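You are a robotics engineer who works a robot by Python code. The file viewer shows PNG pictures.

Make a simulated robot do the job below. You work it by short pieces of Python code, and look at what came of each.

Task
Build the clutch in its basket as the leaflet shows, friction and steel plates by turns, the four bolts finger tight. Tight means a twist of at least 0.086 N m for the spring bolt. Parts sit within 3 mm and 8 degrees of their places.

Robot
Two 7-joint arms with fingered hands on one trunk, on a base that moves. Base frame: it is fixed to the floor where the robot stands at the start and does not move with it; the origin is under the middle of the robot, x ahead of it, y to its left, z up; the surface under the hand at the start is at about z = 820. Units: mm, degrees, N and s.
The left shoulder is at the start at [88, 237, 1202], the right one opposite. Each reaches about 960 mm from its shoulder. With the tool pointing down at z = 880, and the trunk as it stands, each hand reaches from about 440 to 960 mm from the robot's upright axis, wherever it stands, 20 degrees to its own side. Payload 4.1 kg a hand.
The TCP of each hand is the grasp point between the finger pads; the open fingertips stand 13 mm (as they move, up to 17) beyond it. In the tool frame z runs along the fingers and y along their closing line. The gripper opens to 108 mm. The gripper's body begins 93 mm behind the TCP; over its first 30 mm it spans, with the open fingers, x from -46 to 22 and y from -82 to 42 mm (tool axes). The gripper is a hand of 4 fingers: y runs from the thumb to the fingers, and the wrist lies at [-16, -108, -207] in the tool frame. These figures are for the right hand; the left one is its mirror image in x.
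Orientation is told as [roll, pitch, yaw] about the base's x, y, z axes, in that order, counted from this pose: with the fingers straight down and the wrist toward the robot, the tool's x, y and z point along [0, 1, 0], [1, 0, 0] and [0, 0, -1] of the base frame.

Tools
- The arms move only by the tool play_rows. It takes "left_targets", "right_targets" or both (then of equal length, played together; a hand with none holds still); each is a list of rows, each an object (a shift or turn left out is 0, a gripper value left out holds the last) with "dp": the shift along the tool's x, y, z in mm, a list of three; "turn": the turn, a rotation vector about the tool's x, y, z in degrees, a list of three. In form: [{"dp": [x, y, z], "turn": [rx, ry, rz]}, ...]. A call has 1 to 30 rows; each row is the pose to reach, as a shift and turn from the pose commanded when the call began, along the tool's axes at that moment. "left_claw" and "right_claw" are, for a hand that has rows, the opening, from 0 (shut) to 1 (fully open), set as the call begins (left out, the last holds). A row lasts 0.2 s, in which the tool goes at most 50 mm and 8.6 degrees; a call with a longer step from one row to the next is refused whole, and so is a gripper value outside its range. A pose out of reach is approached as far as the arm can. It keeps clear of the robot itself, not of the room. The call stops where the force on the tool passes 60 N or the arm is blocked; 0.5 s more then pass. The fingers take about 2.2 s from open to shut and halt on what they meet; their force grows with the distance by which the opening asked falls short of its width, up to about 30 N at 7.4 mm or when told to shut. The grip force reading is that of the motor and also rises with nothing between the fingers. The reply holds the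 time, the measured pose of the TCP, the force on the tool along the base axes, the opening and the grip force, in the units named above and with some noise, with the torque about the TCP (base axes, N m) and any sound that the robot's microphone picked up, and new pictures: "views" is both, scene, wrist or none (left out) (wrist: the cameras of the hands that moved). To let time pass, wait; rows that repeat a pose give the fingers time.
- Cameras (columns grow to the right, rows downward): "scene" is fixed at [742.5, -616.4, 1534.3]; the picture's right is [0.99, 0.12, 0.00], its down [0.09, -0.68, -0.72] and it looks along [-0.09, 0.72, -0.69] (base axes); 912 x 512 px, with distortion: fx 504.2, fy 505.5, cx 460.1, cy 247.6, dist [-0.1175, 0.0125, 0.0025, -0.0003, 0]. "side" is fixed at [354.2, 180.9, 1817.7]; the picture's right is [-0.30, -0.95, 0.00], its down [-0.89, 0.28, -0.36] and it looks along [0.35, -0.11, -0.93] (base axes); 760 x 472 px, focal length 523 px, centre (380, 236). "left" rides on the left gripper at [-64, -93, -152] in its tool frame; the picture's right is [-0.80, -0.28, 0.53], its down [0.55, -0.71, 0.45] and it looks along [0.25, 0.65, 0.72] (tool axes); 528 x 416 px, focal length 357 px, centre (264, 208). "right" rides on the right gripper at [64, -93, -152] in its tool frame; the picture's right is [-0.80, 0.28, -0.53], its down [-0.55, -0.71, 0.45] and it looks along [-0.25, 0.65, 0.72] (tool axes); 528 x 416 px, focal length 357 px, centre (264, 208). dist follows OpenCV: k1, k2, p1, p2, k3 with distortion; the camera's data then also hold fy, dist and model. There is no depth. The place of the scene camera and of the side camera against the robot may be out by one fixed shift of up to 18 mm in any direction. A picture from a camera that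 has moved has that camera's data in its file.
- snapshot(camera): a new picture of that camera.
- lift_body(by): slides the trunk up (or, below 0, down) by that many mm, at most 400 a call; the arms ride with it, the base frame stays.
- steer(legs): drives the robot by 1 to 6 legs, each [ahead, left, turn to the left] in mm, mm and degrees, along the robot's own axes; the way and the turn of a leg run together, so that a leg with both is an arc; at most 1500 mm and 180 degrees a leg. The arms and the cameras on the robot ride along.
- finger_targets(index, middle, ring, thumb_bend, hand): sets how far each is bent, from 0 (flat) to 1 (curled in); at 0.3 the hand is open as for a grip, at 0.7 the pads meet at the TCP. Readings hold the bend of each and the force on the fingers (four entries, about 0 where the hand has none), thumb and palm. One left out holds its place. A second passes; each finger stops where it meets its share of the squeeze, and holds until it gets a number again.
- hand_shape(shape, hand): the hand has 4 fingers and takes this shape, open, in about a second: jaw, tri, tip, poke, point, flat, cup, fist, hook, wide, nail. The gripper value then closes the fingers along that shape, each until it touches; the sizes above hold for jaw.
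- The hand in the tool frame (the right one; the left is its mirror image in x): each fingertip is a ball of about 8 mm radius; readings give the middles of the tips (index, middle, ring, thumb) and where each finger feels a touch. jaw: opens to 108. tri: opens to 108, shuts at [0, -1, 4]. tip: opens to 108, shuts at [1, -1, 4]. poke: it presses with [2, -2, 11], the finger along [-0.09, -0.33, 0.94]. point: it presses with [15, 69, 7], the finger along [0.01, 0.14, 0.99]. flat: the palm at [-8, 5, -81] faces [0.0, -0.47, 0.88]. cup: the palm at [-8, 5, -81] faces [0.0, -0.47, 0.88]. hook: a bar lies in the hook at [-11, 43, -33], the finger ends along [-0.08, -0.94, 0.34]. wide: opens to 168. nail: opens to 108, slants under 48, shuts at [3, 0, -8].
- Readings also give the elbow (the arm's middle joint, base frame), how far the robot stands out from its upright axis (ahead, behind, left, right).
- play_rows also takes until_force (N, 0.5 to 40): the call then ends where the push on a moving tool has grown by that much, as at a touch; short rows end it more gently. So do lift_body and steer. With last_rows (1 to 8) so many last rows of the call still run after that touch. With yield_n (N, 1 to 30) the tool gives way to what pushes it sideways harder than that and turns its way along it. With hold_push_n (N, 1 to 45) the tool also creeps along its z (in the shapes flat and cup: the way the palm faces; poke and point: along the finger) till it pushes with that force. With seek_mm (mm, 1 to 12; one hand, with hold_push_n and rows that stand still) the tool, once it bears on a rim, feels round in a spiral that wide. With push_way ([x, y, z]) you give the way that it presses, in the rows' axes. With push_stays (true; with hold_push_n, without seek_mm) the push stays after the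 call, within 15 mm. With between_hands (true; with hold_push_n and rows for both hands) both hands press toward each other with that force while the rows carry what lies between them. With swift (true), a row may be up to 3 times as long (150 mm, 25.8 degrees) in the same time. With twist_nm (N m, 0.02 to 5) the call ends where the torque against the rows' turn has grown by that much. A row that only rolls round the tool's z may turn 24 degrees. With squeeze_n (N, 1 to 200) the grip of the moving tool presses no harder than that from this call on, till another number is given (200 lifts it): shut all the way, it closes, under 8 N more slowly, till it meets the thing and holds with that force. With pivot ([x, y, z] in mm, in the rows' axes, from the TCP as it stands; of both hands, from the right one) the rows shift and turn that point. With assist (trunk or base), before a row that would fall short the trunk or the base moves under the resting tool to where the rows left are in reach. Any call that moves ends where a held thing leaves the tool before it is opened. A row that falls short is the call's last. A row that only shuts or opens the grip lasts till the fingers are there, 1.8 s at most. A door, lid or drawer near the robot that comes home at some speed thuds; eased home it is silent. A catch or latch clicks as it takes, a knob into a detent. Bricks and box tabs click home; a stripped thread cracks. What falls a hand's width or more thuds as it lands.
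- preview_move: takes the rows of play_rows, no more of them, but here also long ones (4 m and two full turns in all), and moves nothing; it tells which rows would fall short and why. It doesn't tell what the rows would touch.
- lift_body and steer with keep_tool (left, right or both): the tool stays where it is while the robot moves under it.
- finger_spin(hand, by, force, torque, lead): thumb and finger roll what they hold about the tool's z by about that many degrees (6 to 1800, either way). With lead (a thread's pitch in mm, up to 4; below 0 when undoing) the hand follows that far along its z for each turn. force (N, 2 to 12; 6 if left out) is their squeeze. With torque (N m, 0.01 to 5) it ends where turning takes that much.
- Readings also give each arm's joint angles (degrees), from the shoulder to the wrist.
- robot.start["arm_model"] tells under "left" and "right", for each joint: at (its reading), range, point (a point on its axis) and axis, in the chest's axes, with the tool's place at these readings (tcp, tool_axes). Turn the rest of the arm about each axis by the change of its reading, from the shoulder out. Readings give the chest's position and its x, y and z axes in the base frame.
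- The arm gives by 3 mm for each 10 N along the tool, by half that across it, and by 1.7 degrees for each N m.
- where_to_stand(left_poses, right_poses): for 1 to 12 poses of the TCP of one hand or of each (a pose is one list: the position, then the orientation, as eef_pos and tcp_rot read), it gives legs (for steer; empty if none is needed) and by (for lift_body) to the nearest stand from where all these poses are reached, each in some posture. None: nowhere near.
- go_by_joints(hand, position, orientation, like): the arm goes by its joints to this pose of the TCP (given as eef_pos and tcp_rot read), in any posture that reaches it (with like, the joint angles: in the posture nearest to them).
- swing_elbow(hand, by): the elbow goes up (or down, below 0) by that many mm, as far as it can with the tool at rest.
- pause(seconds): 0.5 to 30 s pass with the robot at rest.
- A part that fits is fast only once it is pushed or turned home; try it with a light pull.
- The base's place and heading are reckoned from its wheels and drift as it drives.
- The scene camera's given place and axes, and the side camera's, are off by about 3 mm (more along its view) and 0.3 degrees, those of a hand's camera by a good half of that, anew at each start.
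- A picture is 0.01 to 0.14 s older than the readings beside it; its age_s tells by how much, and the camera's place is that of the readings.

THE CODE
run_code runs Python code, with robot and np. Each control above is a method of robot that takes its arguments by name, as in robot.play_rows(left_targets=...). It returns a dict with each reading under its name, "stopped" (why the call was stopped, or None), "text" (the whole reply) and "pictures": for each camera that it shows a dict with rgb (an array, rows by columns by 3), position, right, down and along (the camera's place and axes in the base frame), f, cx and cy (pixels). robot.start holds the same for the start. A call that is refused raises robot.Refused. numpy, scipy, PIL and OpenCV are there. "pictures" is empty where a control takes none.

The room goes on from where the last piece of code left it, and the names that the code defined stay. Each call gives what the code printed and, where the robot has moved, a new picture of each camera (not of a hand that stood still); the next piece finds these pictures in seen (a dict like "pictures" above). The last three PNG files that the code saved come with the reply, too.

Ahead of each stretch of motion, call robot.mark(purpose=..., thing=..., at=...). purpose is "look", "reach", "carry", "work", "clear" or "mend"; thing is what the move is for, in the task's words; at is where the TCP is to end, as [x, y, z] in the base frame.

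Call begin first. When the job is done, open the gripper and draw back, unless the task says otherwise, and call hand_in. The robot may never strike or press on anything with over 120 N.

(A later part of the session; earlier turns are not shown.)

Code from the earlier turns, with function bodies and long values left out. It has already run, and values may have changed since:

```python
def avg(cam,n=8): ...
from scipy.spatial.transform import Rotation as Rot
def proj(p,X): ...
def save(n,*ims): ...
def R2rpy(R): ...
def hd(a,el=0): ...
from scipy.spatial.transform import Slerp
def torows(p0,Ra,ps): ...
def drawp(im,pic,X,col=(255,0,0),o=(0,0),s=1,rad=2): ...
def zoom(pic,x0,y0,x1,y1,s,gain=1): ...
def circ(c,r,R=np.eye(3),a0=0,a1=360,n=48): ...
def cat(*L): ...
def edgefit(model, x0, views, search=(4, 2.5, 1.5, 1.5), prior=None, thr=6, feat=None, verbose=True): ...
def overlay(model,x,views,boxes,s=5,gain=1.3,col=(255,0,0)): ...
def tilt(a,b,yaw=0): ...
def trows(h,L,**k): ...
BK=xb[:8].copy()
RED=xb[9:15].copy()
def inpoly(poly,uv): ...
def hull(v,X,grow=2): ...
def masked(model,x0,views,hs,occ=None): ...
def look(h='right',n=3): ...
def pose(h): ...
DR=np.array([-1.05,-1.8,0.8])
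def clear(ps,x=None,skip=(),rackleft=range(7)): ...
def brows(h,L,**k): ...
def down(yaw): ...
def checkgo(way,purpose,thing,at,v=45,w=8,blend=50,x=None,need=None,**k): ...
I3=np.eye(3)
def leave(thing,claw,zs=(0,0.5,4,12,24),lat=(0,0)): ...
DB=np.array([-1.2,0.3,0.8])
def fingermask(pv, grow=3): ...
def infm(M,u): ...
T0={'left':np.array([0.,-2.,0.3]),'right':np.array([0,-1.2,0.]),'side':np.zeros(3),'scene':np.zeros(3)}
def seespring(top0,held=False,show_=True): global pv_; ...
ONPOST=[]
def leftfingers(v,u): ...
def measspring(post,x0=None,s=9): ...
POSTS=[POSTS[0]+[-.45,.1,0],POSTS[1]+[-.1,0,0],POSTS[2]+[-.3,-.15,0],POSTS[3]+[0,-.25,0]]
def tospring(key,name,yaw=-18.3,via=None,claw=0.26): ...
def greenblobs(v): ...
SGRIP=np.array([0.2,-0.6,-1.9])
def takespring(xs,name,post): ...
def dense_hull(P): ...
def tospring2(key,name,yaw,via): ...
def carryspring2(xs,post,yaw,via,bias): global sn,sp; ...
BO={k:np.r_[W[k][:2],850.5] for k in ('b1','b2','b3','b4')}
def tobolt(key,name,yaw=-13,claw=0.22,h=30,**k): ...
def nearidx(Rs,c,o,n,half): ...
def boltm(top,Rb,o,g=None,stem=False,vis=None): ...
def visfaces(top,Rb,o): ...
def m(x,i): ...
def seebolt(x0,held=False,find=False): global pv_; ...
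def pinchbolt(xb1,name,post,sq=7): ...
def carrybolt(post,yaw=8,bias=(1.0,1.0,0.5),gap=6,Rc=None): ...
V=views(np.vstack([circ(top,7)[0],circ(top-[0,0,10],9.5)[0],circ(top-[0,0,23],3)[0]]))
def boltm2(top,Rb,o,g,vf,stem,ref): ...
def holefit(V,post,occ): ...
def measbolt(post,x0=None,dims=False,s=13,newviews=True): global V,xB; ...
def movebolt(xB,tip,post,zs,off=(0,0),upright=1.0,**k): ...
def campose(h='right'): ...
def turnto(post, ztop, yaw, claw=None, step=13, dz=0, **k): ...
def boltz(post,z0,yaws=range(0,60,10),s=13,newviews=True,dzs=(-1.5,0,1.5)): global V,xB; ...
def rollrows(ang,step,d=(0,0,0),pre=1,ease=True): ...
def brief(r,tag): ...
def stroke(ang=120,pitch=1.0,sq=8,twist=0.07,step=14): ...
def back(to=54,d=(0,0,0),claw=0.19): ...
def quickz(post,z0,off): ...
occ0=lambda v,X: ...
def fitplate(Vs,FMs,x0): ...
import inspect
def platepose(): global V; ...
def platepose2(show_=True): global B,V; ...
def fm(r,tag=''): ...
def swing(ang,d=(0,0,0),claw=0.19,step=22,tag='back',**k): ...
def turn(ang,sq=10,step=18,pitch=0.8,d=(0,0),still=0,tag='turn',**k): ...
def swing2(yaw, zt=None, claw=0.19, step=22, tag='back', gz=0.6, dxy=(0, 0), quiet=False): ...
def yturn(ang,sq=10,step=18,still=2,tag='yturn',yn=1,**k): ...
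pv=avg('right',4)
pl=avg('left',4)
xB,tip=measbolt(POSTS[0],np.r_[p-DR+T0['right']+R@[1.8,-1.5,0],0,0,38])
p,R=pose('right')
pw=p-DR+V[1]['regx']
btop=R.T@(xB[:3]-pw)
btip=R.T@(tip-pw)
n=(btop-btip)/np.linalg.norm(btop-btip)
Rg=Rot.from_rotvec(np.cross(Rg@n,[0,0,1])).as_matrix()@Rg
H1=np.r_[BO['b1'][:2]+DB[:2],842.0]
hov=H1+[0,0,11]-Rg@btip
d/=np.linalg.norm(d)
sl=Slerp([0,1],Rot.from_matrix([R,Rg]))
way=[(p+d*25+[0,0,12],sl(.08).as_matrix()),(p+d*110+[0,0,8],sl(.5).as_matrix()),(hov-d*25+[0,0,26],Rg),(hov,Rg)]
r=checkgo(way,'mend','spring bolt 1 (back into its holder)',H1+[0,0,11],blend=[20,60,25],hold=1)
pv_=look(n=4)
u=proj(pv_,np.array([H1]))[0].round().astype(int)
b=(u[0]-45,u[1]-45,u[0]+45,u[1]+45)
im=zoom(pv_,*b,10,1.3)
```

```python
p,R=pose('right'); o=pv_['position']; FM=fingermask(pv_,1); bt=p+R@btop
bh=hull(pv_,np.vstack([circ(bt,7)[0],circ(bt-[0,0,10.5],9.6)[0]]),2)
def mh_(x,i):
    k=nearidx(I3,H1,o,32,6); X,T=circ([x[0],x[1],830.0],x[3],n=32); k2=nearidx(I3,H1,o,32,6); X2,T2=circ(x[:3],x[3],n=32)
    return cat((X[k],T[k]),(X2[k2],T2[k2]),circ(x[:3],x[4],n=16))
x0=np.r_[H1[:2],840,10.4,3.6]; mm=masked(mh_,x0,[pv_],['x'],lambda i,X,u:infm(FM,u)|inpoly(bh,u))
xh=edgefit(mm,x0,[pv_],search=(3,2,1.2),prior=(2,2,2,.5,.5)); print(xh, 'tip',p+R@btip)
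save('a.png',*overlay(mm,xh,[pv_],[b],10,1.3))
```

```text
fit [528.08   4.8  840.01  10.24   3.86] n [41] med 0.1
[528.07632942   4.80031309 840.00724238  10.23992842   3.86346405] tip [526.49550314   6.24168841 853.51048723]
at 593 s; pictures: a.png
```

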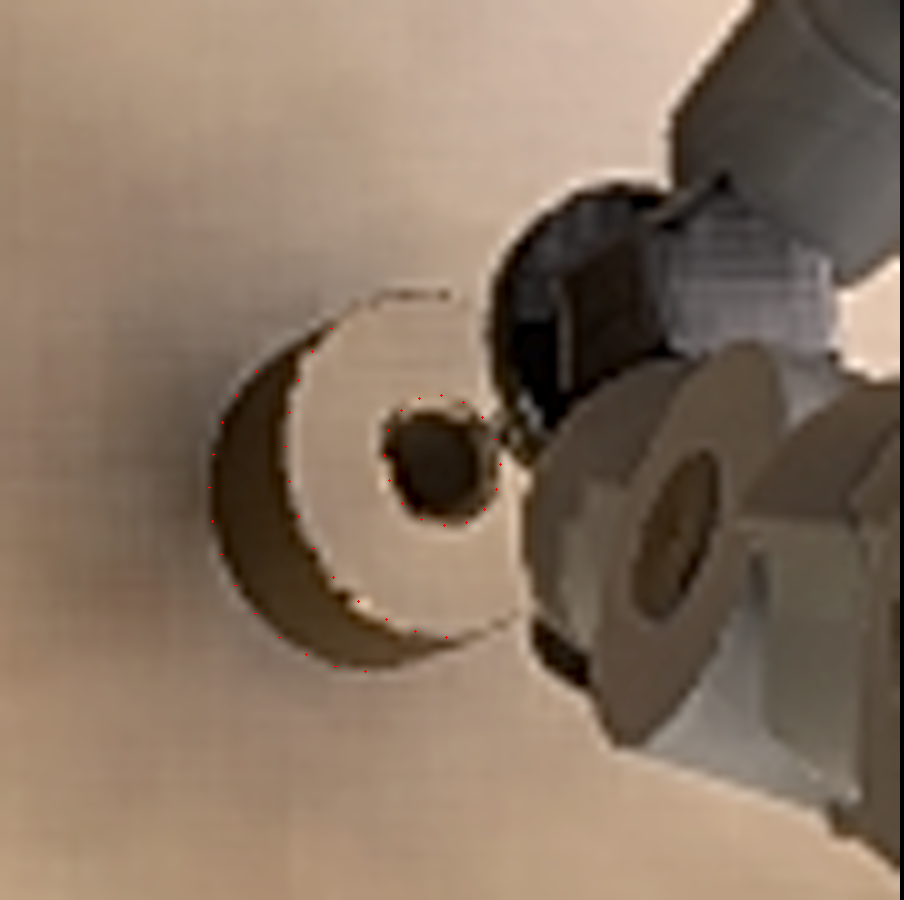

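```python
tp=p+R@btip; dd=xh[:2]-tp[:2]
r=brows('right',[[dd[0]*f,dd[1]*f,z_-tp[2]] for f,z_ in ((.7,850),(1,846),(1,842.5),(1,839.5),(1,836),(1,833),(1,831),(1,830))],until_force=2.0); fm(r)
p,R=pose('right'); print('tip',p+R@btip)
pv_=look(n=3); save('a.png',zoom(pv_,195,235,295,335,8,1.3))
```

```text
t 595.6 stop None | right [530.3, 2.0, 853.5] [-2.5, 0.5, -3.0] F [-1.1, 0.5, 1.2] M [0.01, 0.0, 0.01] w 9.0 gf 10.3 [8.5, 0.0, 0.0, 0.0, 9.1, 0.1]
    ["right joints allow a turn about the tool's z of: [270.0, -170.0]"]
 t 595.6  [530.3, 2.0, 853.5] yaw -3.0 F [-1.1  0.5  1.2] Ft [ 0.4 -1.1 -1.2] M [0.01, 0.0, 0.01] w 9.0 ff 8.5 9.1 [1.8, 4.0, 4.1] []
tip [528.40049211   3.54572935 831.31905614]
at 596 s; pictures: scene, right, side, a.png
```

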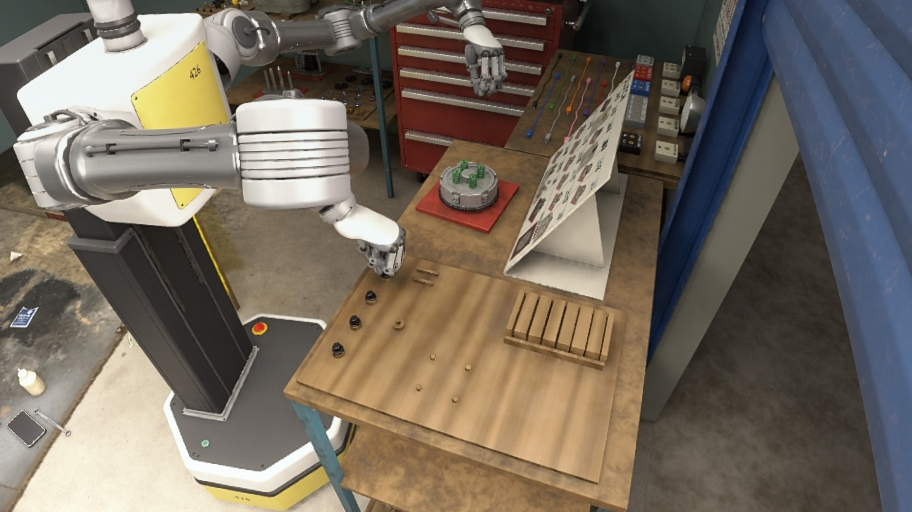

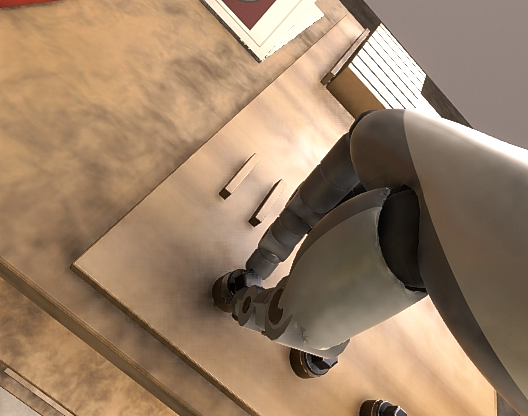

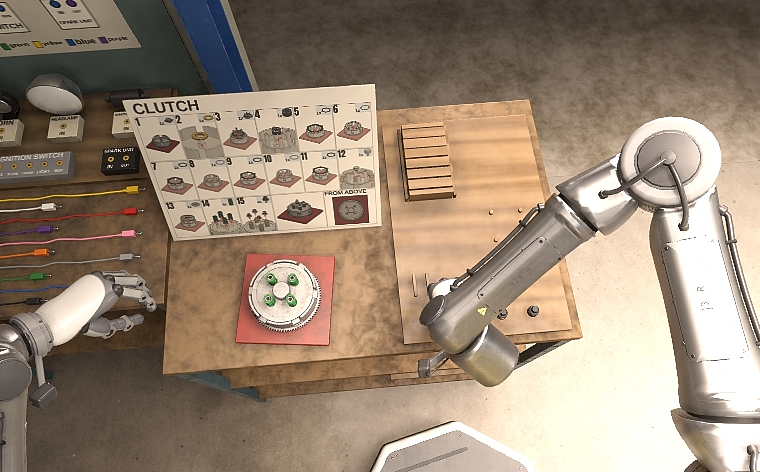

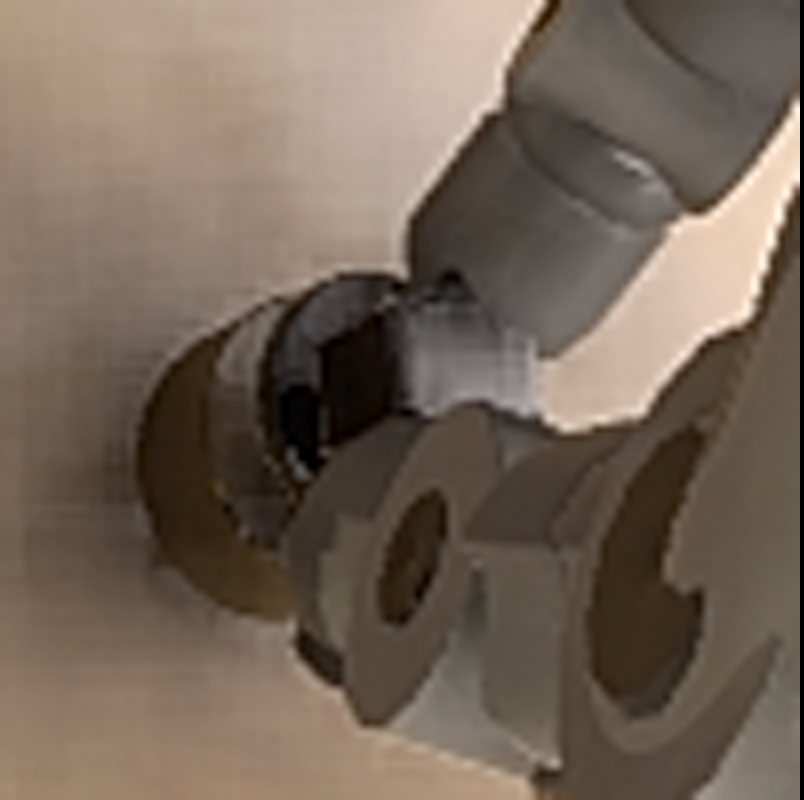

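```python
BO['b1']=np.r_[xh[:2]-DB[:2],850.5]; BYAW={'b1':-13.7}
CORN={k:np.r_[RED[:2]+hd(a)[:2]*101,RED[2]] for k,a in ((0,295.4),(1,205.4),(2,25.4),(3,115.4))}
SY={0:12,3:12,1:-42,2:-48}
for k in range(4):
    Rg=down(SY[k]); pg=CORN[k]+DR+[0,0,28.3]-Rg@SGRIP; print(k,CORN[k].round(1),clear([(pg,Rg),(pg+[0,0,70],Rg)],None,rackleft=[]))
print(robot.where_to_stand(right_poses=[[*map(float,CORN[k]+[0,0,27]),0,0,SY[k]] for k in range(4)])['text'])
def gripspringpose(k):
    Rg=down(SY[k]); return np.r_[POSTS[k][:2],905.6]+DR-Rg@SGRIP+[0,0,0.8],Rg
def reachspring(k,name,rise=None):
    pg,Rg=gripspringpose(k); p,R=pose('right'); sl=Slerp([0,1],Rot.from_matrix([R,Rg])); d=(pg-p)*[1,1,0]; D=np.linalg.norm(d); d/=D
    way=[(np.r_[(p+d*min(25,D*.15))[:2],930],sl(.15).as_matrix()),(pg-d*min(20,D*.15)+[0,0,36],Rg),(pg+[0,0,16],Rg),(pg,Rg)]
    r=checkgo(way,'mend',name,pg,blend=[30,20,6],claw=0.24,ease=2.5)
    return measspring(POSTS[k],x0=np.r_[POSTS[k][:2],905.6,0,0])
r=leave('spring bolt 1',0.24,zs=(0,0.5,5,14))
```

```text
0 [698.7 177.9 833.1] {'hand-leaflet': 69, 'hand-rack': 1104, 'hand-table': 29, 'hand-lefthand': 206, 'hand-posts': 63}
1 [564.2 225.8 833.1] {'hand-leaflet': 191, 'hand-rack': 1041, 'hand-table': 29, 'hand-lefthand': 126, 'hand-posts': 43}
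2 [746.7 312.4 833.1] {'hand-leaflet': 56, 'hand-rack': 1170, 'hand-table': 29, 'hand-lefthand': 53, 'hand-posts': 32}
3 [612.1 360.3 833.1] {'hand-leaflet': 178, 'hand-rack': 1098, 'hand-table': 29, 'hand-lefthand': 52, 'hand-posts': 32}
legs: [[75.0, 150.0, 0.0]]
by: 0.0
t 597.9 stop None | right [531.5, 1.5, 868.7] [-2.5, 0.4, -3.0] F [0.0, 0.4, 0.1] M [-0.01, -0.05, -0.01] w 26.9 gf 0.0 [0.1, 0.0, 0.0, 0.0, 0.0, 0.0]
    ["right joints allow a turn about the tool's z of: [270.0, -170.0]"]
at 598 s; pictures: scene, right, side
```

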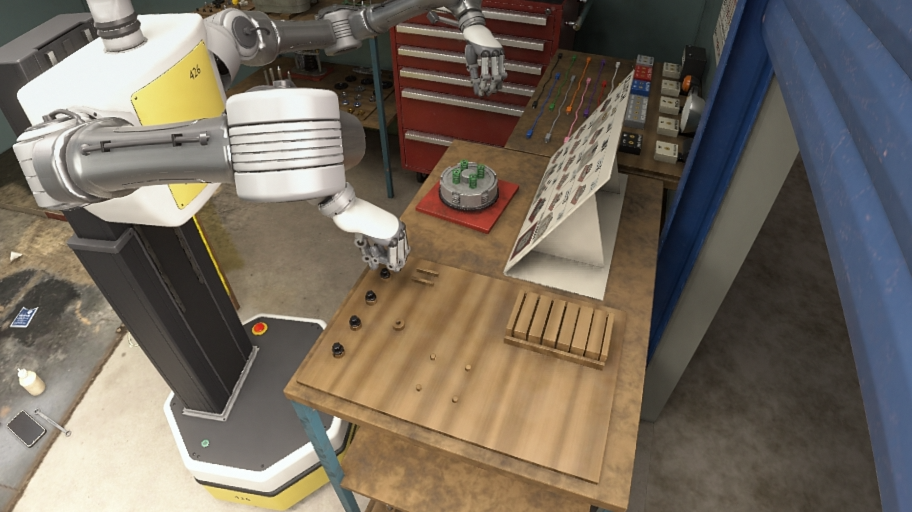

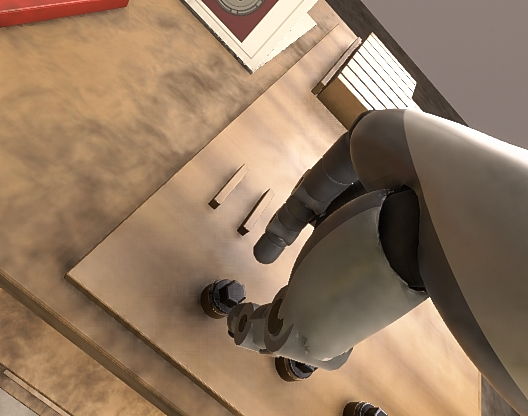

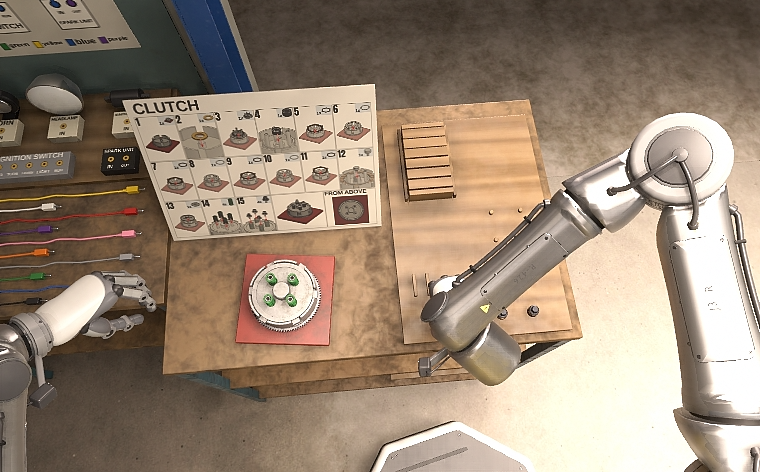

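```python
def reachable(pos,yaw,via=None):
    p,R=pose('right'); way=[(p,R),(np.r_[pos[:2],960],down(0)),(np.array(pos,float),down(0)),(np.array(pos,float),down(yaw))]
    t=robot.preview_move(right_targets=torows(p,R,way[1:]))['text'].split('\n')[0]; return t[:150]
for k in range(4):
    print('corner',k,SY[k],reachable(CORN[k]+[0,0,27],SY[k]))
for y in (-30,-18): print('corner 2',y,reachable(CORN[2]+[0,0,27],y))
for k in range(4):
    for y in (-73,-63,-53,47,57,67): print('post',k,y,reachable(POSTS[k]+[0,0,15],y))
```

```text
corner 0 12 every row is in reach
corner 1 -42 every row is in reach
corner 2 -48 right hand would fall short: row 3 (row 3: the arm would meet the robot's body; short by 1.0 mm and 22.0 degrees; no clear posture reaches the last po
corner 3 12 every row is in reach
corner 2 -30 right hand would fall short: row 3 (row 3: the arm would meet the robot's body; short by 0.0 mm and 5.0 degrees; another posture of the arm reaches th
corner 2 -18 every row is in reach
post 0 -73 every row is in reach
post 0 -63 every row is in reach
post 0 -53 every row is in reach
post 0 47 every row is in reach
post 0 57 every row is in reach
post 0 67 every row is in reach
post 1 -73 every row is in reach
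post 1 -63 every row is in reach
post 1 -53 every row is in reach
post 1 47 every row is in reach
post 1 57 every row is in reach
post 1 67 every row is in reach
post 2 -73 right hand would fall short: row 3 (row 3: the arm would meet the robot's body; short by 0.0 mm and 13.0 degrees; no clear posture reaches the last po
post 2 -63 every row is in reach
post 2 -53 every row is in reach
post 2 47 every row is in reach
post 2 57 every row is in reach
post 2 67 right hand would fall short: row 3 (row 3: joint 7 at its end (1 is at the shoulder); short by 0.0 mm and 5.0 degrees; another posture of the arm reac
post 3 -73 right hand would fall short: row 3 (row 3: the arm would meet the robot's body; short by 1.0 mm and 8.0 degrees; another posture of the arm reaches th
post 3 -63 every row is in reach
post 3 -53 every row is in reach
post 3 47 every row is in reach
post 3 57 every row is in reach
post 3 67 every row is in reach
at 598 s; pictures: scene, side
```

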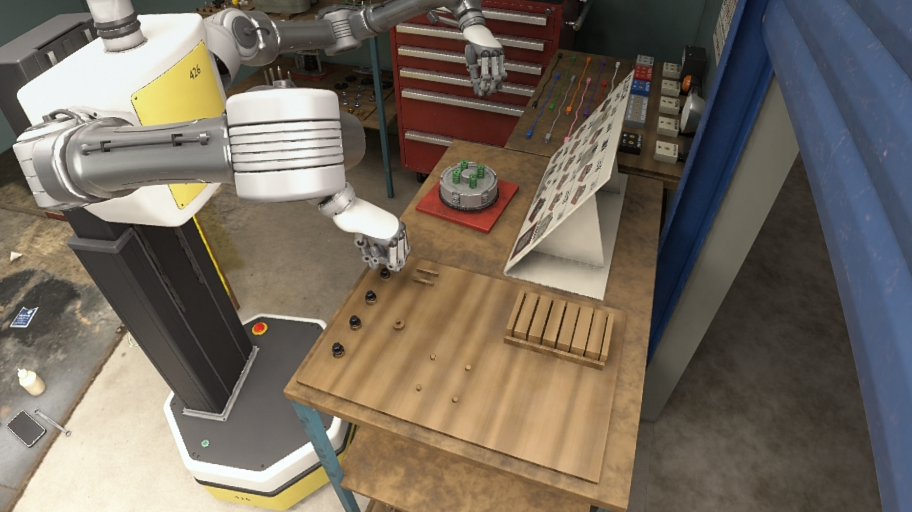

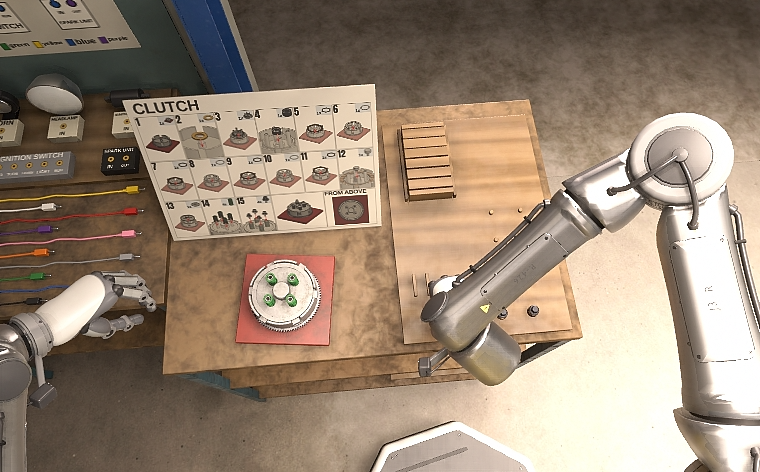

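```python
CORN[2]=np.r_[615.,138.,821.]; SY[2]=-42
xs,foot=reachspring(0,'spring 1 (off, to reach the hub nut)')
p,R=pose('right'); print('top in tool',R.T@(xs[:3]-(p-DR+V[1]['regx'])))
```

```text
10 {'hand-leaflet': 131, 'hand-rack': 1017, 'hand-table': 15, 'hand-lefthand': 166, 'hand-posts': 8}
every row is in reach
t 600.3 stop None | right [664.8, 241.1, 904.8] [0.0, 0.0, 11.8] F [1.1, 1.4, -0.2] M [0.0, 0.0, 0.0] w 26.9 gf 0.0 [0.0, 0.0, 0.0, 0.0, 0.0, 0.1]
    ["right joints allow a turn about the tool's z of: [100.0, -50.0]"]
[[-0.4, 21.9, 4.5], [-9.2, -5.2, -52.2], [-27.1, -7.7, -60.1], [-0.7, -21.7, 3.2]] [103.8, 14.7, -94.6, 81.2, -113.3, 62.6, -92.9] [539.4, -101.4, 1259.9]
reg [[-0.3, -3.0, 0.5], [-1.4, -1.5, -1.0]] [222, 224]
fit [666.57 243.77 905.84  -0.63  -0.5 ] n [60, 74] med 0.22
top [ -0.85  -0.27 905.84] foot [ -0.6   -0.58 877.55]
top in tool [ 2.19382452  1.90630041 -2.27198162]
at 600 s; pictures: scene, right, side, a.png
```

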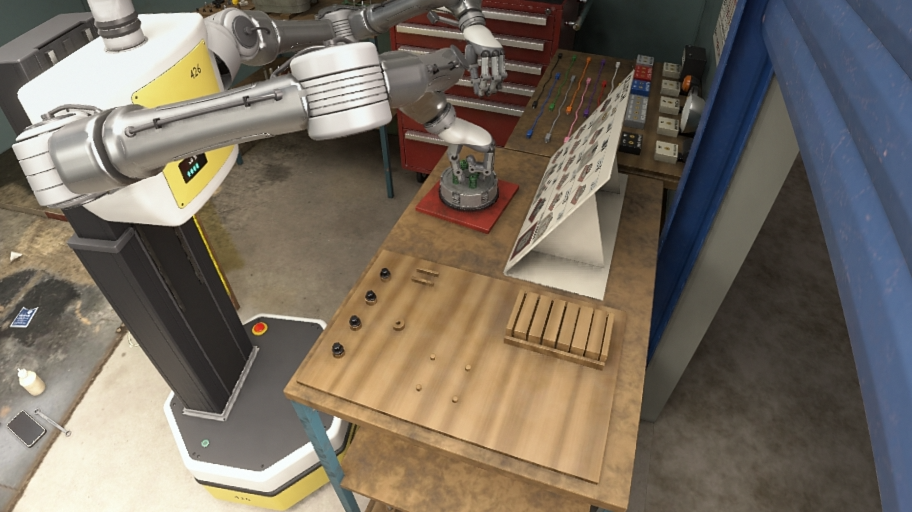

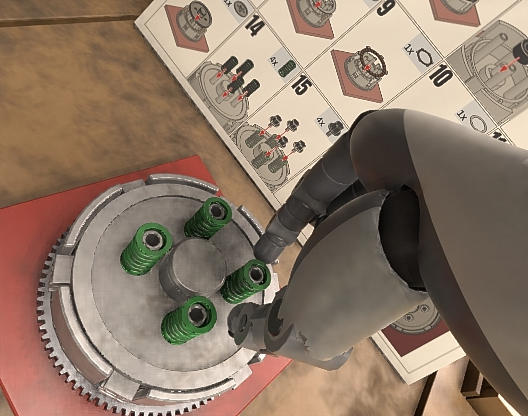

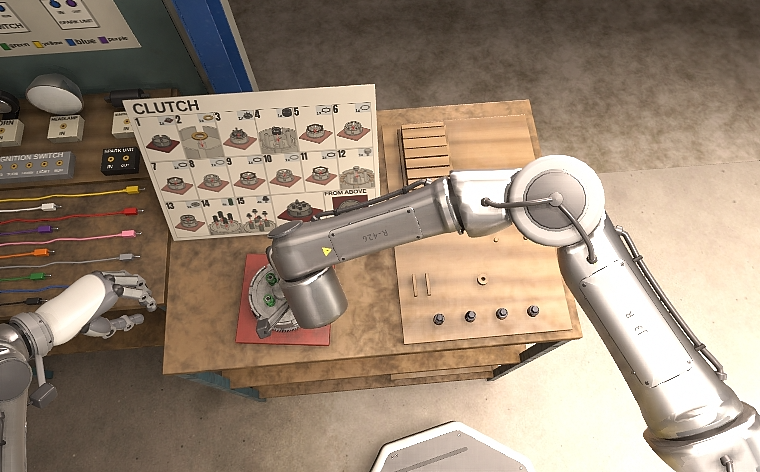

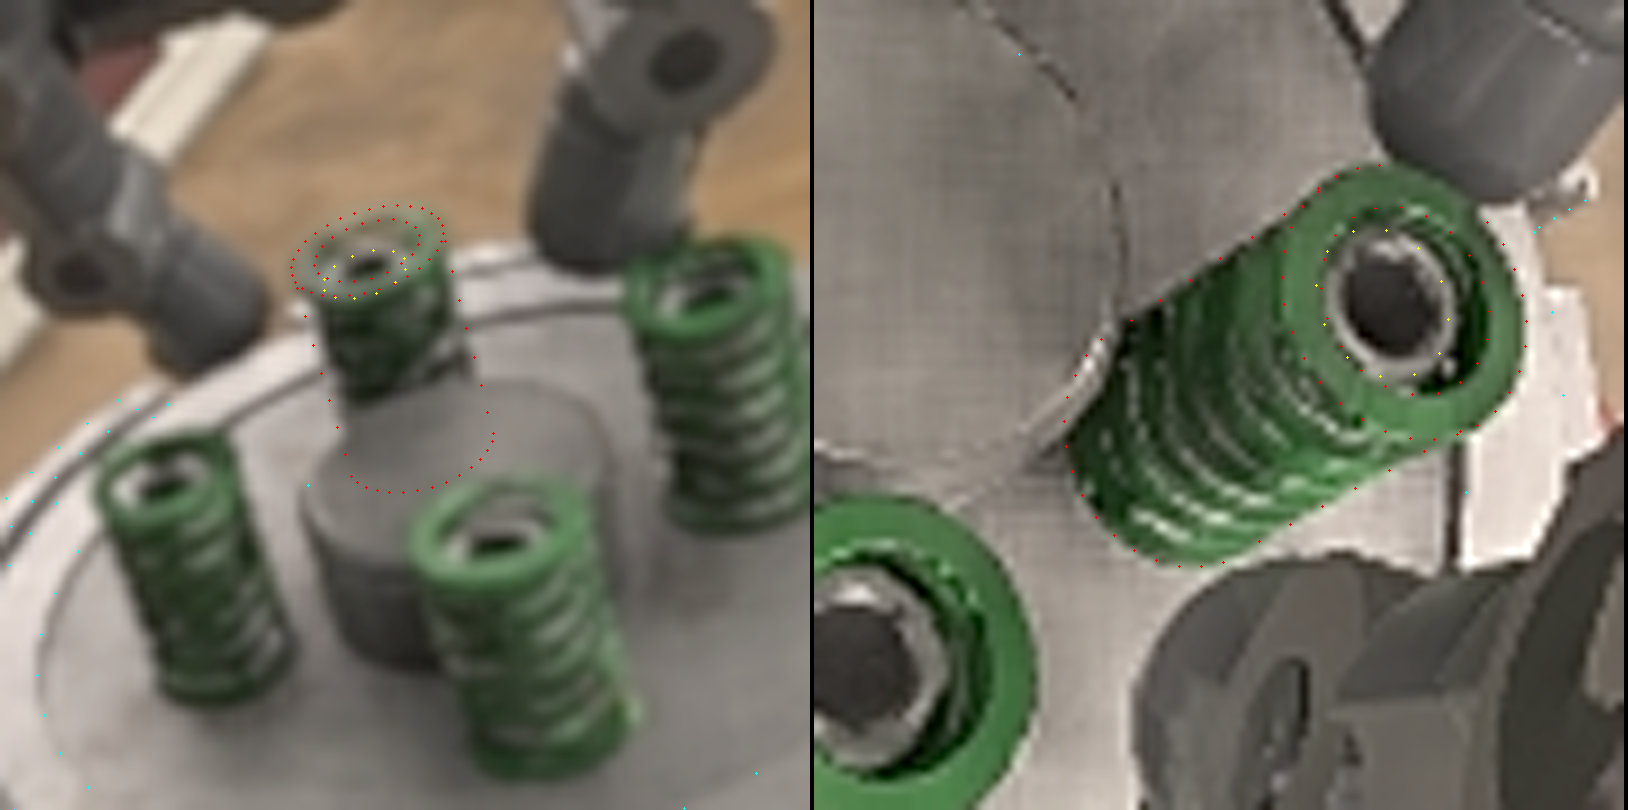

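```python
def liftspring(k,xs):
    p,R=pose('right'); pw=p-DR+V[1]['regx']; t=np.r_[(xs[:2]+POSTS[k][:2])/2,xs[2]]
    d=np.clip(R.T@(t-pw)-SGRIP,-3,3); print('d',d.round(2))
    r=trows('right',[d,d,d],claw=0.06,squeeze_n=6); print(r['right_fingertips'])
    assert 11<r['right_grip_width']<19
    r=brows('right',[[0,0,z_] for z_ in (3,9,17,26,33)]); p,R=pose('right')
    return seespring(p+R@SGRIP,held=True)
def parkspring(k,xs,zlow=-1.2,yaw=None,via=None):
    global sp,sn
    p,R=pose('right'); sp=R.T@(xs[:3]-p); sn=R.T@tilt(xs[3],xs[4])[:,2]
    Ra=down(SY[k] if yaw is None else yaw); Rg=Rot.from_rotvec(np.cross(Ra@sn,[0,0,1])).as_matrix()@Ra
    pe=CORN[k]+DR+[0,0,28.3]-Rg@sp; d=(pe-p)*[1,1,0]; d/=np.linalg.norm(d)
    way=([(np.r_[via,p[2]+3],Rg)] if via is not None else [])+[(np.r_[pe[:2],p[2]+2],Rg),(pe+[0,0,7],Rg)]
    r=checkgo(way,None,'',pe,blend=[30]*len(way[:-1]),ease=2.5)
    p,R=pose('right'); h=p[2]-pe[2]; zs=np.r_[np.arange(h-2.5,zlow,-2.0),zlow]
    r=brows('right',[[0,0,z_-h] for z_ in zs],until_force=2.0); p,R=pose('right')
    print('foot z',(p+R@sp)[2]-28.3-DR[2]); return seespring(p+R@sp,held=True)
xs=liftspring(0,xs)
```

```text
d [ 2.04  2.95 -0.37]
t 601.3 stop None | right [668.4, 243.9, 906.7] [0.0, -0.1, 11.8] F [-0.4, -0.4, 0.4] M [0.0, -0.03, 0.02] w 13.2 gf 6.1 [3.7, 0.0, 0.1, 0.1, 3.6, 0.0]
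    ["right joints allow a turn about the tool's z of: [90.0, -50.0]"]
[[1.4, 13.3, 3.2], [-9.0, -3.5, -52.8], [-26.8, -7.5, -60.6], [0.2, -14.5, 2.6]]
t 603.0 stop None | right [669.6, 243.9, 939.6] [0.0, -0.1, 11.8] F [-0.8, -0.6, 0.3] M [0.0, 0.02, 0.02] w 12.6 gf 6.2 [6.1, 0.0, 0.0, 0.0, 6.0, 0.1]
    ["right joints allow a turn about the tool's z of: [90.0, -50.0]"]
fit [668.14 244.17 941.07  -0.96   1.  ] n [43] med 0.14
top in tool [ 1.07 -1.44 -1.89]
at 603 s; pictures: scene, right, side, a.png
```

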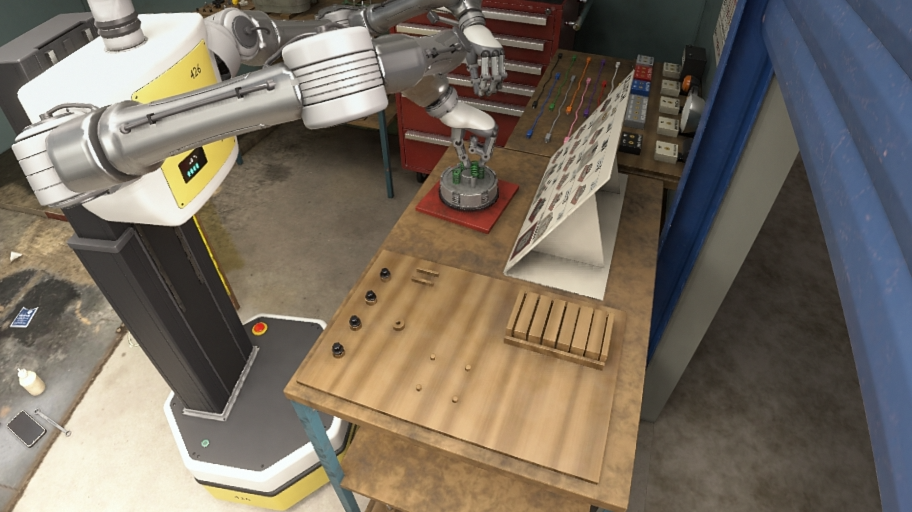

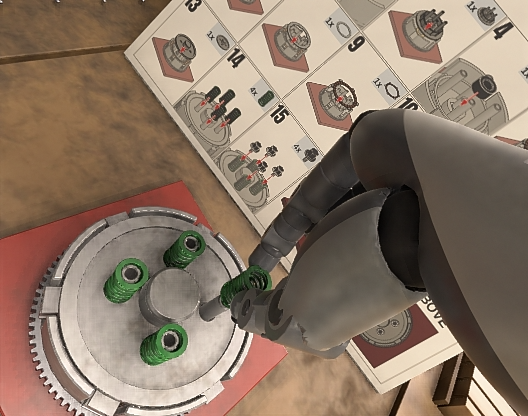

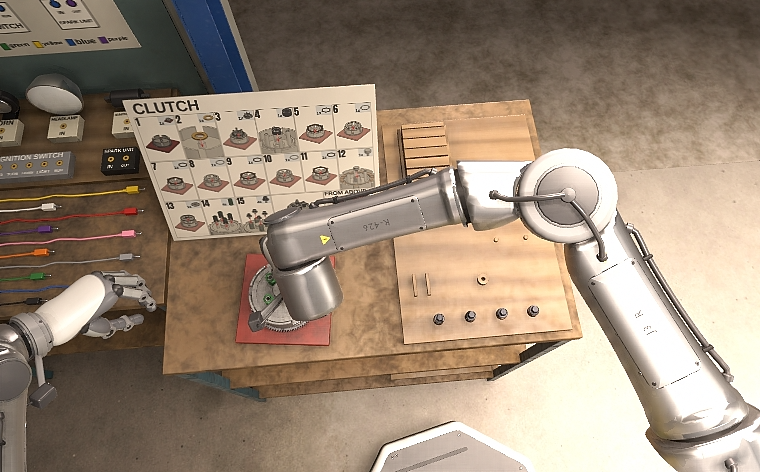

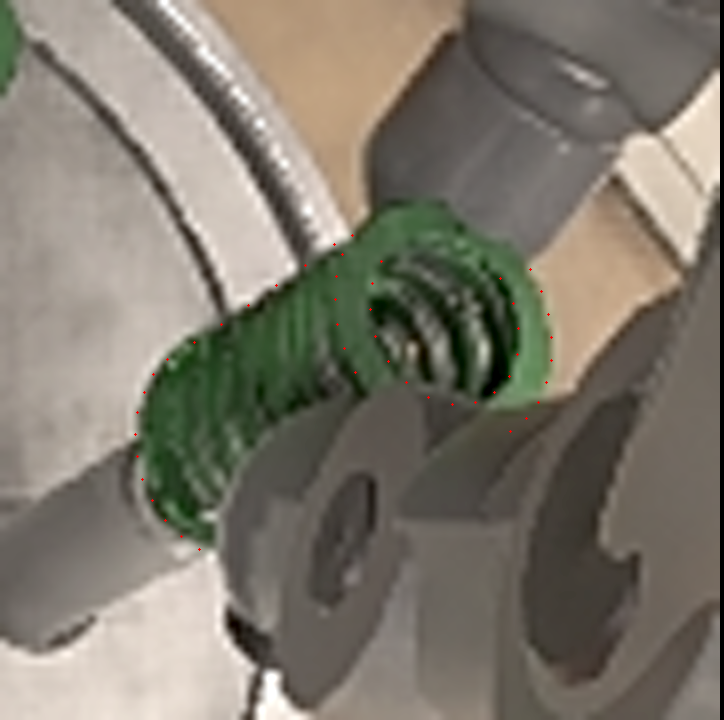

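```python
ONPOST0=list(ONPOST); ONPOST=[o for i,o in enumerate(ONPOST0) if i!=0]
robot.mark(purpose='mend',thing='spring 1 (stand it aside)',at=(CORN[0]+[0,0,27]).round(1).tolist())
xs=parkspring(0,xs); PARK={0:xs[:3].copy()}
```

```text
5 {'hand-leaflet': 72, 'hand-rack': 1110, 'hand-table': 37, 'hand-lefthand': 187, 'hand-posts': 26}
every row is in reach
t 604.5 stop None | right [697.9, 173.6, 867.4] [0.7, -0.9, 12.3] F [-0.4, -0.3, -0.2] M [0.01, -0.02, -0.02] w 12.6 gf 5.6 [5.9, 0.0, 0.0, 0.0, 5.9, 0.0]
    ["right joints allow a turn about the tool's z of: [120.0, -40.0]"]
[[1.4, 13.3, 3.2], [-8.8, -3.2, -63.2], [-26.2, -4.8, -69.9], [0.2, -14.5, 2.6]] [98.4, 22.0, -97.7, 85.0, -119.6, 56.9, -93.1] [547.2, -153.8, 1238.8]
t 605.9 stop stopped in row 4 (right hand): the force on the tool changed by as much as was asked; the commanded pose now lies on the row's line, as far along as the tool got | right [699.5, 176.0, 863.5] [0.7, -1.0, 12.3] F [0.6, 0.7, 1.5] M [-0.03, 0.01, 0.0] w 13.1 gf 6.0 [6.2, 0.1, 0.0, 0.0, 6.1, 0.0]
    ["right joints allow a turn about the tool's z of: [120.0, -40.0]", "stopped in row 4 (right hand): the force on the tool changed by as much as was asked; the commanded pose now lies on the row's line, as far along as the tool got"]
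foot z 835.6252692347632
fit [697.81 176.82 864.6   -0.48  -0.09] n [45] med 0.22
top in tool [ 0.93 -1.22 -1.77]
at 606 s; pictures: scene, right, side, a.png
```

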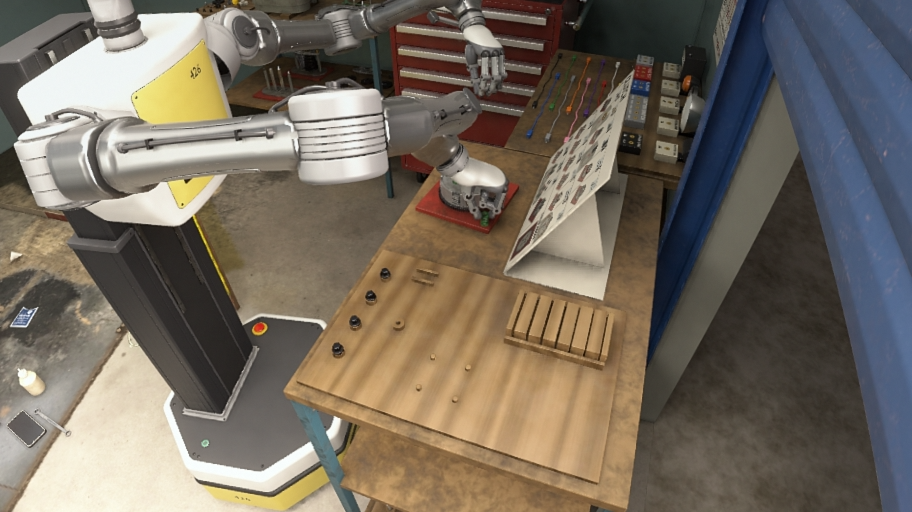

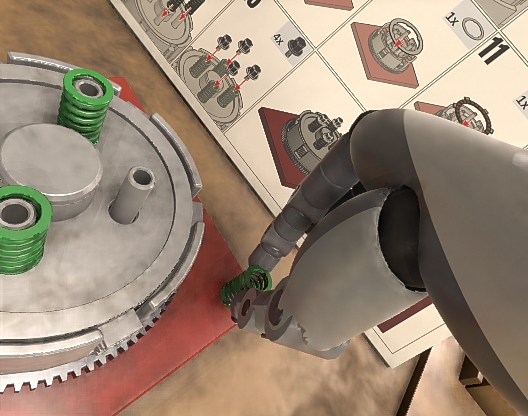

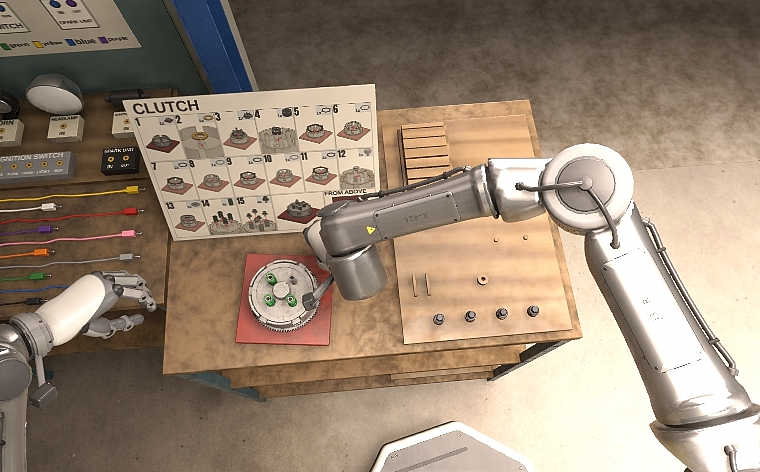

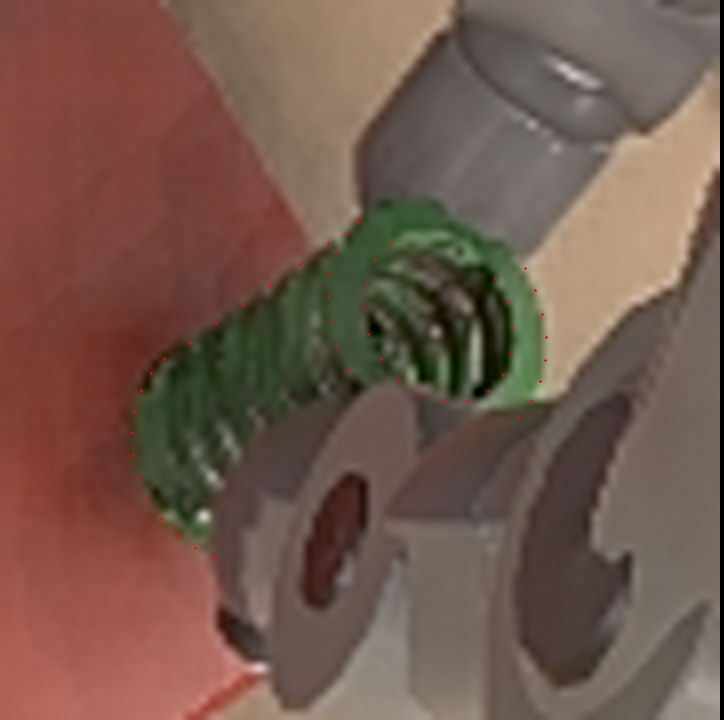

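```python
r=leave('spring 1',0.24,zs=(0,0.5,5,14))
xs0=seespring(PARK[0]); PARK[0]=xs0[:3].copy()
xs,foot=reachspring(3,'spring 2 (off, to reach the hub nut)')
p,R=pose('right'); print('top in tool',R.T@(xs[:3]-(p-DR+V[1]['regx'])))
```

```text
t 608.2 stop None | right [699.8, 176.4, 876.3] [0.7, -1.0, 12.4] F [-0.1, -0.2, 0.1] M [-0.01, -0.03, -0.01] w 25.0 gf 0.1 [0.1, 0.1, 0.0, 0.1, 0.1, 0.0]
    ["right joints allow a turn about the tool's z of: [120.0, -40.0]"]
fit [698.68 176.61 863.7   -0.02  -0.01] n [72] med 0.18
top in tool [ 0.54 -1.09 12.02]
6 {'hand-leaflet': 88, 'hand-rack': 1129, 'hand-table': 61, 'hand-lefthand': 113, 'hand-posts': 9}
every row is in reach
t 610.0 stop None | right [643.0, 290.9, 904.7] [-0.1, -0.4, 11.7] F [0.2, -1.0, -0.4] M [0.01, 0.04, 0.02] w 25.0 gf 0.0 [0.0, 0.1, 0.0, 0.1, 0.0, 0.0]
    ["right joints allow a turn about the tool's z of: [70.0, -50.0]"]
[[0.1, 20.7, 5.6], [-9.3, -4.1, -51.0], [-26.6, -7.8, -59.4], [-1.3, -22.3, 3.5]] [105.0, 7.7, -93.0, 76.3, -112.8, 64.9, -91.2] [527.1, -52.3, 1251.7]
reg [[0.4, -3.8, 0.0], [-1.0, -1.3, -0.1]] [175, 194]
fit [642.56 293.5  905.38   0.04   0.17] n [73, 70] med 0.24
top [ -0.32  -0.66 905.38] foot [ -0.4   -0.64 877.08]
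top in tool [ 2.41729374  0.16074203 -1.78283358]
at 610 s; pictures: scene, right, side, a.png
```

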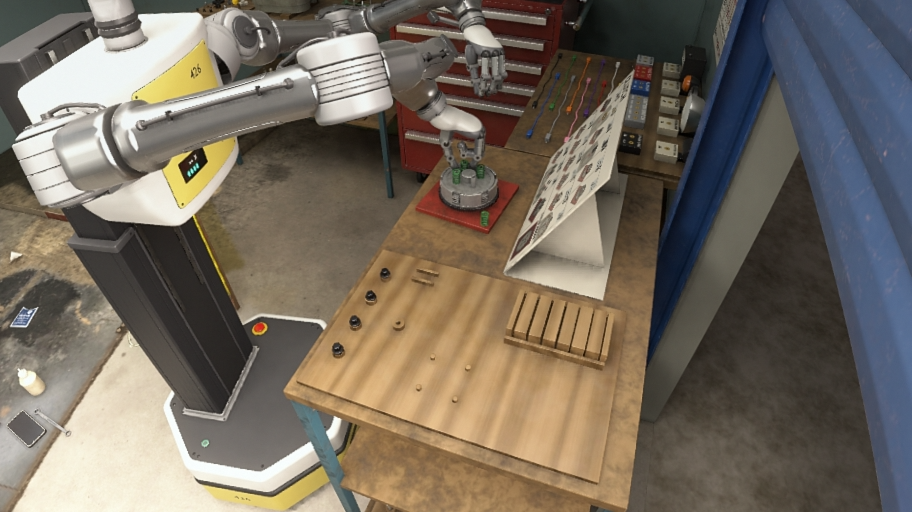

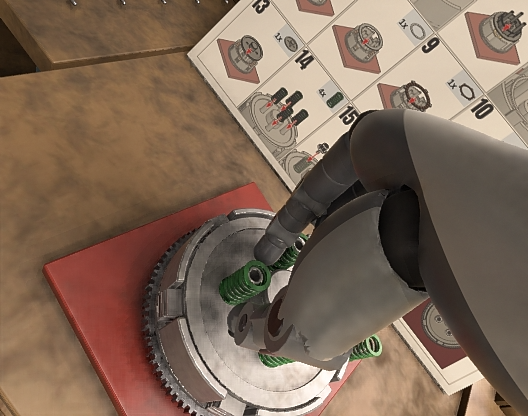

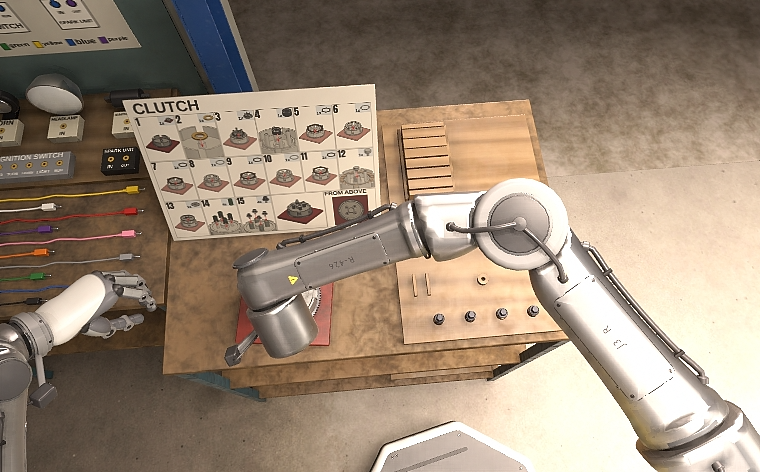

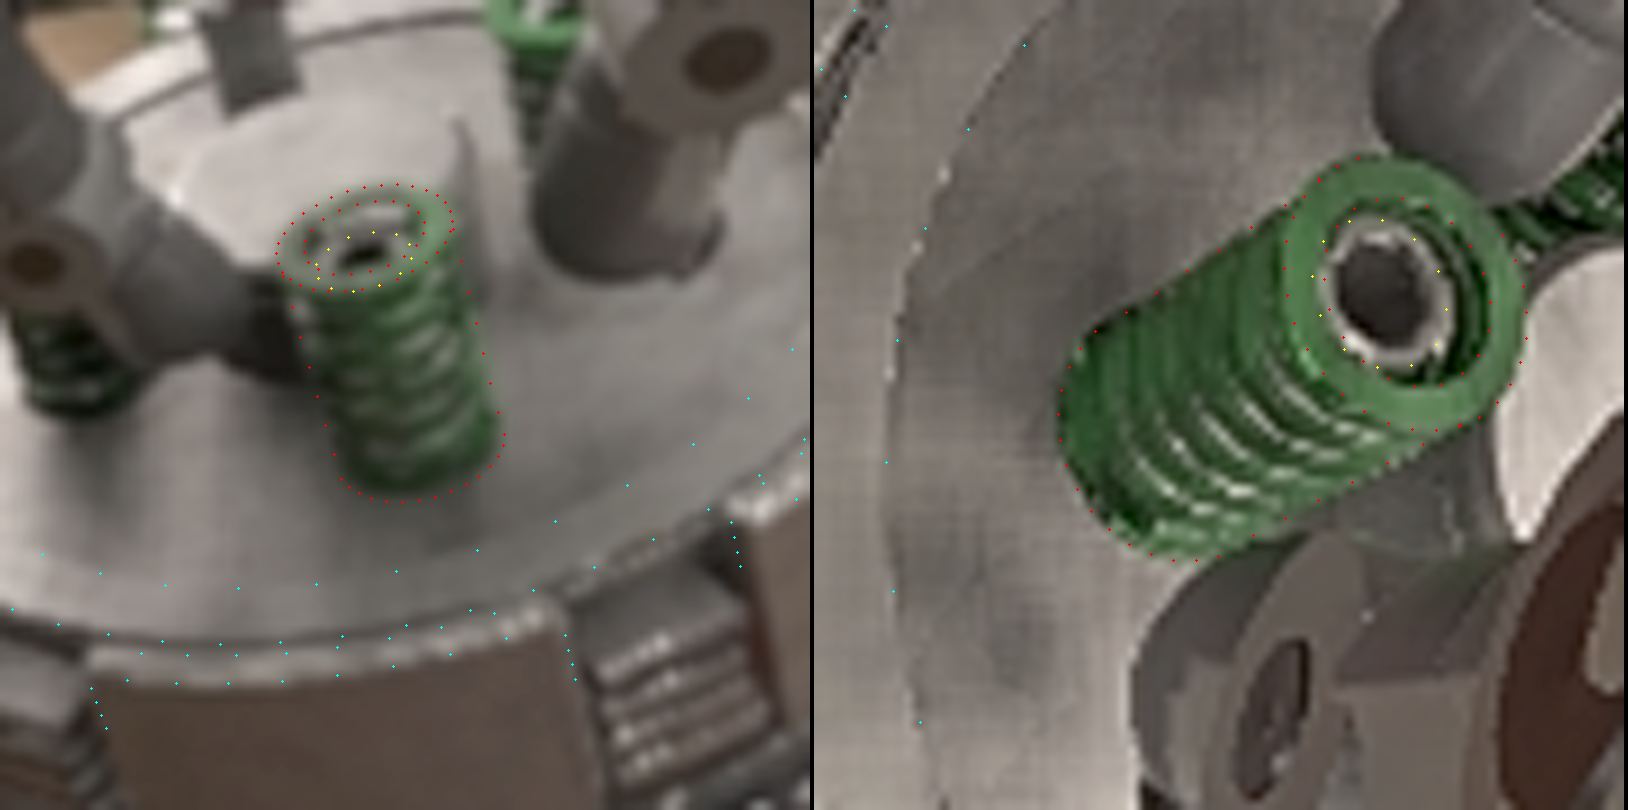

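```python
SGRIP=np.array([0.7,-1.0,-1.9]); CORN[3][2]=CORN[1][2]=834.5
xs=liftspring(3,xs)
ONPOST=[ONPOST0[1],ONPOST0[2]]
assert abs(xs[3])<5 and abs(xs[4])<5
robot.mark(purpose='mend',thing='spring 2 (stand it aside)',at=(CORN[3]+[0,0,27]).round(1).tolist())
xs=parkspring(3,xs); PARK[3]=xs[:3].copy()
```

```text
d [2.01 1.38 0.12]
t 611.0 stop None | right [643.4, 294.2, 905.2] [0.0, -0.4, 11.7] F [0.3, 0.1, -0.2] M [0.01, 0.0, 0.02] w 14.3 gf 5.2 [5.3, 0.1, 0.1, 0.1, 5.1, 0.0]
    ["right joints allow a turn about the tool's z of: [70.0, -50.0]"]
[[1.2, 13.1, 4.1], [-8.6, -4.0, -53.3], [-27.1, -8.5, -62.5], [0.3, -16.3, 2.4]]
t 612.4 stop None | right [643.9, 295.4, 937.4] [0.0, -0.4, 11.7] F [0.0, -0.5, -0.2] M [-0.02, -0.04, -0.01] w 12.4 gf 5.8 [5.4, 0.0, 0.0, 0.0, 5.4, 0.0]
    ["right joints allow a turn about the tool's z of: [70.0, -50.0]"]
fit [642.48 294.42 939.46   0.15   0.52] n [46] med 0.09
top in tool [ 0.47 -1.53 -1.99]
5 {'hand-leaflet': 182, 'hand-rack': 1105, 'hand-table': 38, 'hand-lefthand': 47, 'hand-posts': 24}
every row is in reach
t 614.1 stop None | right [612.0, 359.7, 868.6] [-0.1, -0.7, 12.2] F [0.2, -0.6, -0.9] M [0.0, 0.01, -0.02] w 12.4 gf 6.0 [5.9, 0.0, 0.0, 0.1, 5.9, 0.1]
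    ["right joints allow a turn about the tool's z of: [40.0, -50.0]"]
[[1.0, 12.5, 3.9], [-8.0, -2.4, -63.1], [-27.5, -3.8, -70.7], [0.3, -16.3, 2.4]] [101.1, -3.8, -89.2, 65.9, -118.1, 68.3, -91.9] [506.9, 7.9, 1202.4]
t 615.4 stop None | right [610.9, 358.9, 861.8] [-0.1, -0.7, 12.2] F [-0.2, 0.8, -0.5] M [-0.01, 0.01, 0.01] w 12.4 gf 5.7 [5.2, 0.0, 0.0, 0.0, 5.4, 0.0]
    ["right joints allow a turn about the tool's z of: [30.0, -50.0]"]
foot z 834.4756219417113
fit [609.16 358.56 863.81  -1.     0.05] n [46] med 0.15
top in tool [ 0.56 -1.62 -2.22]
at 615 s; pictures: scene, right, side, a.png
```

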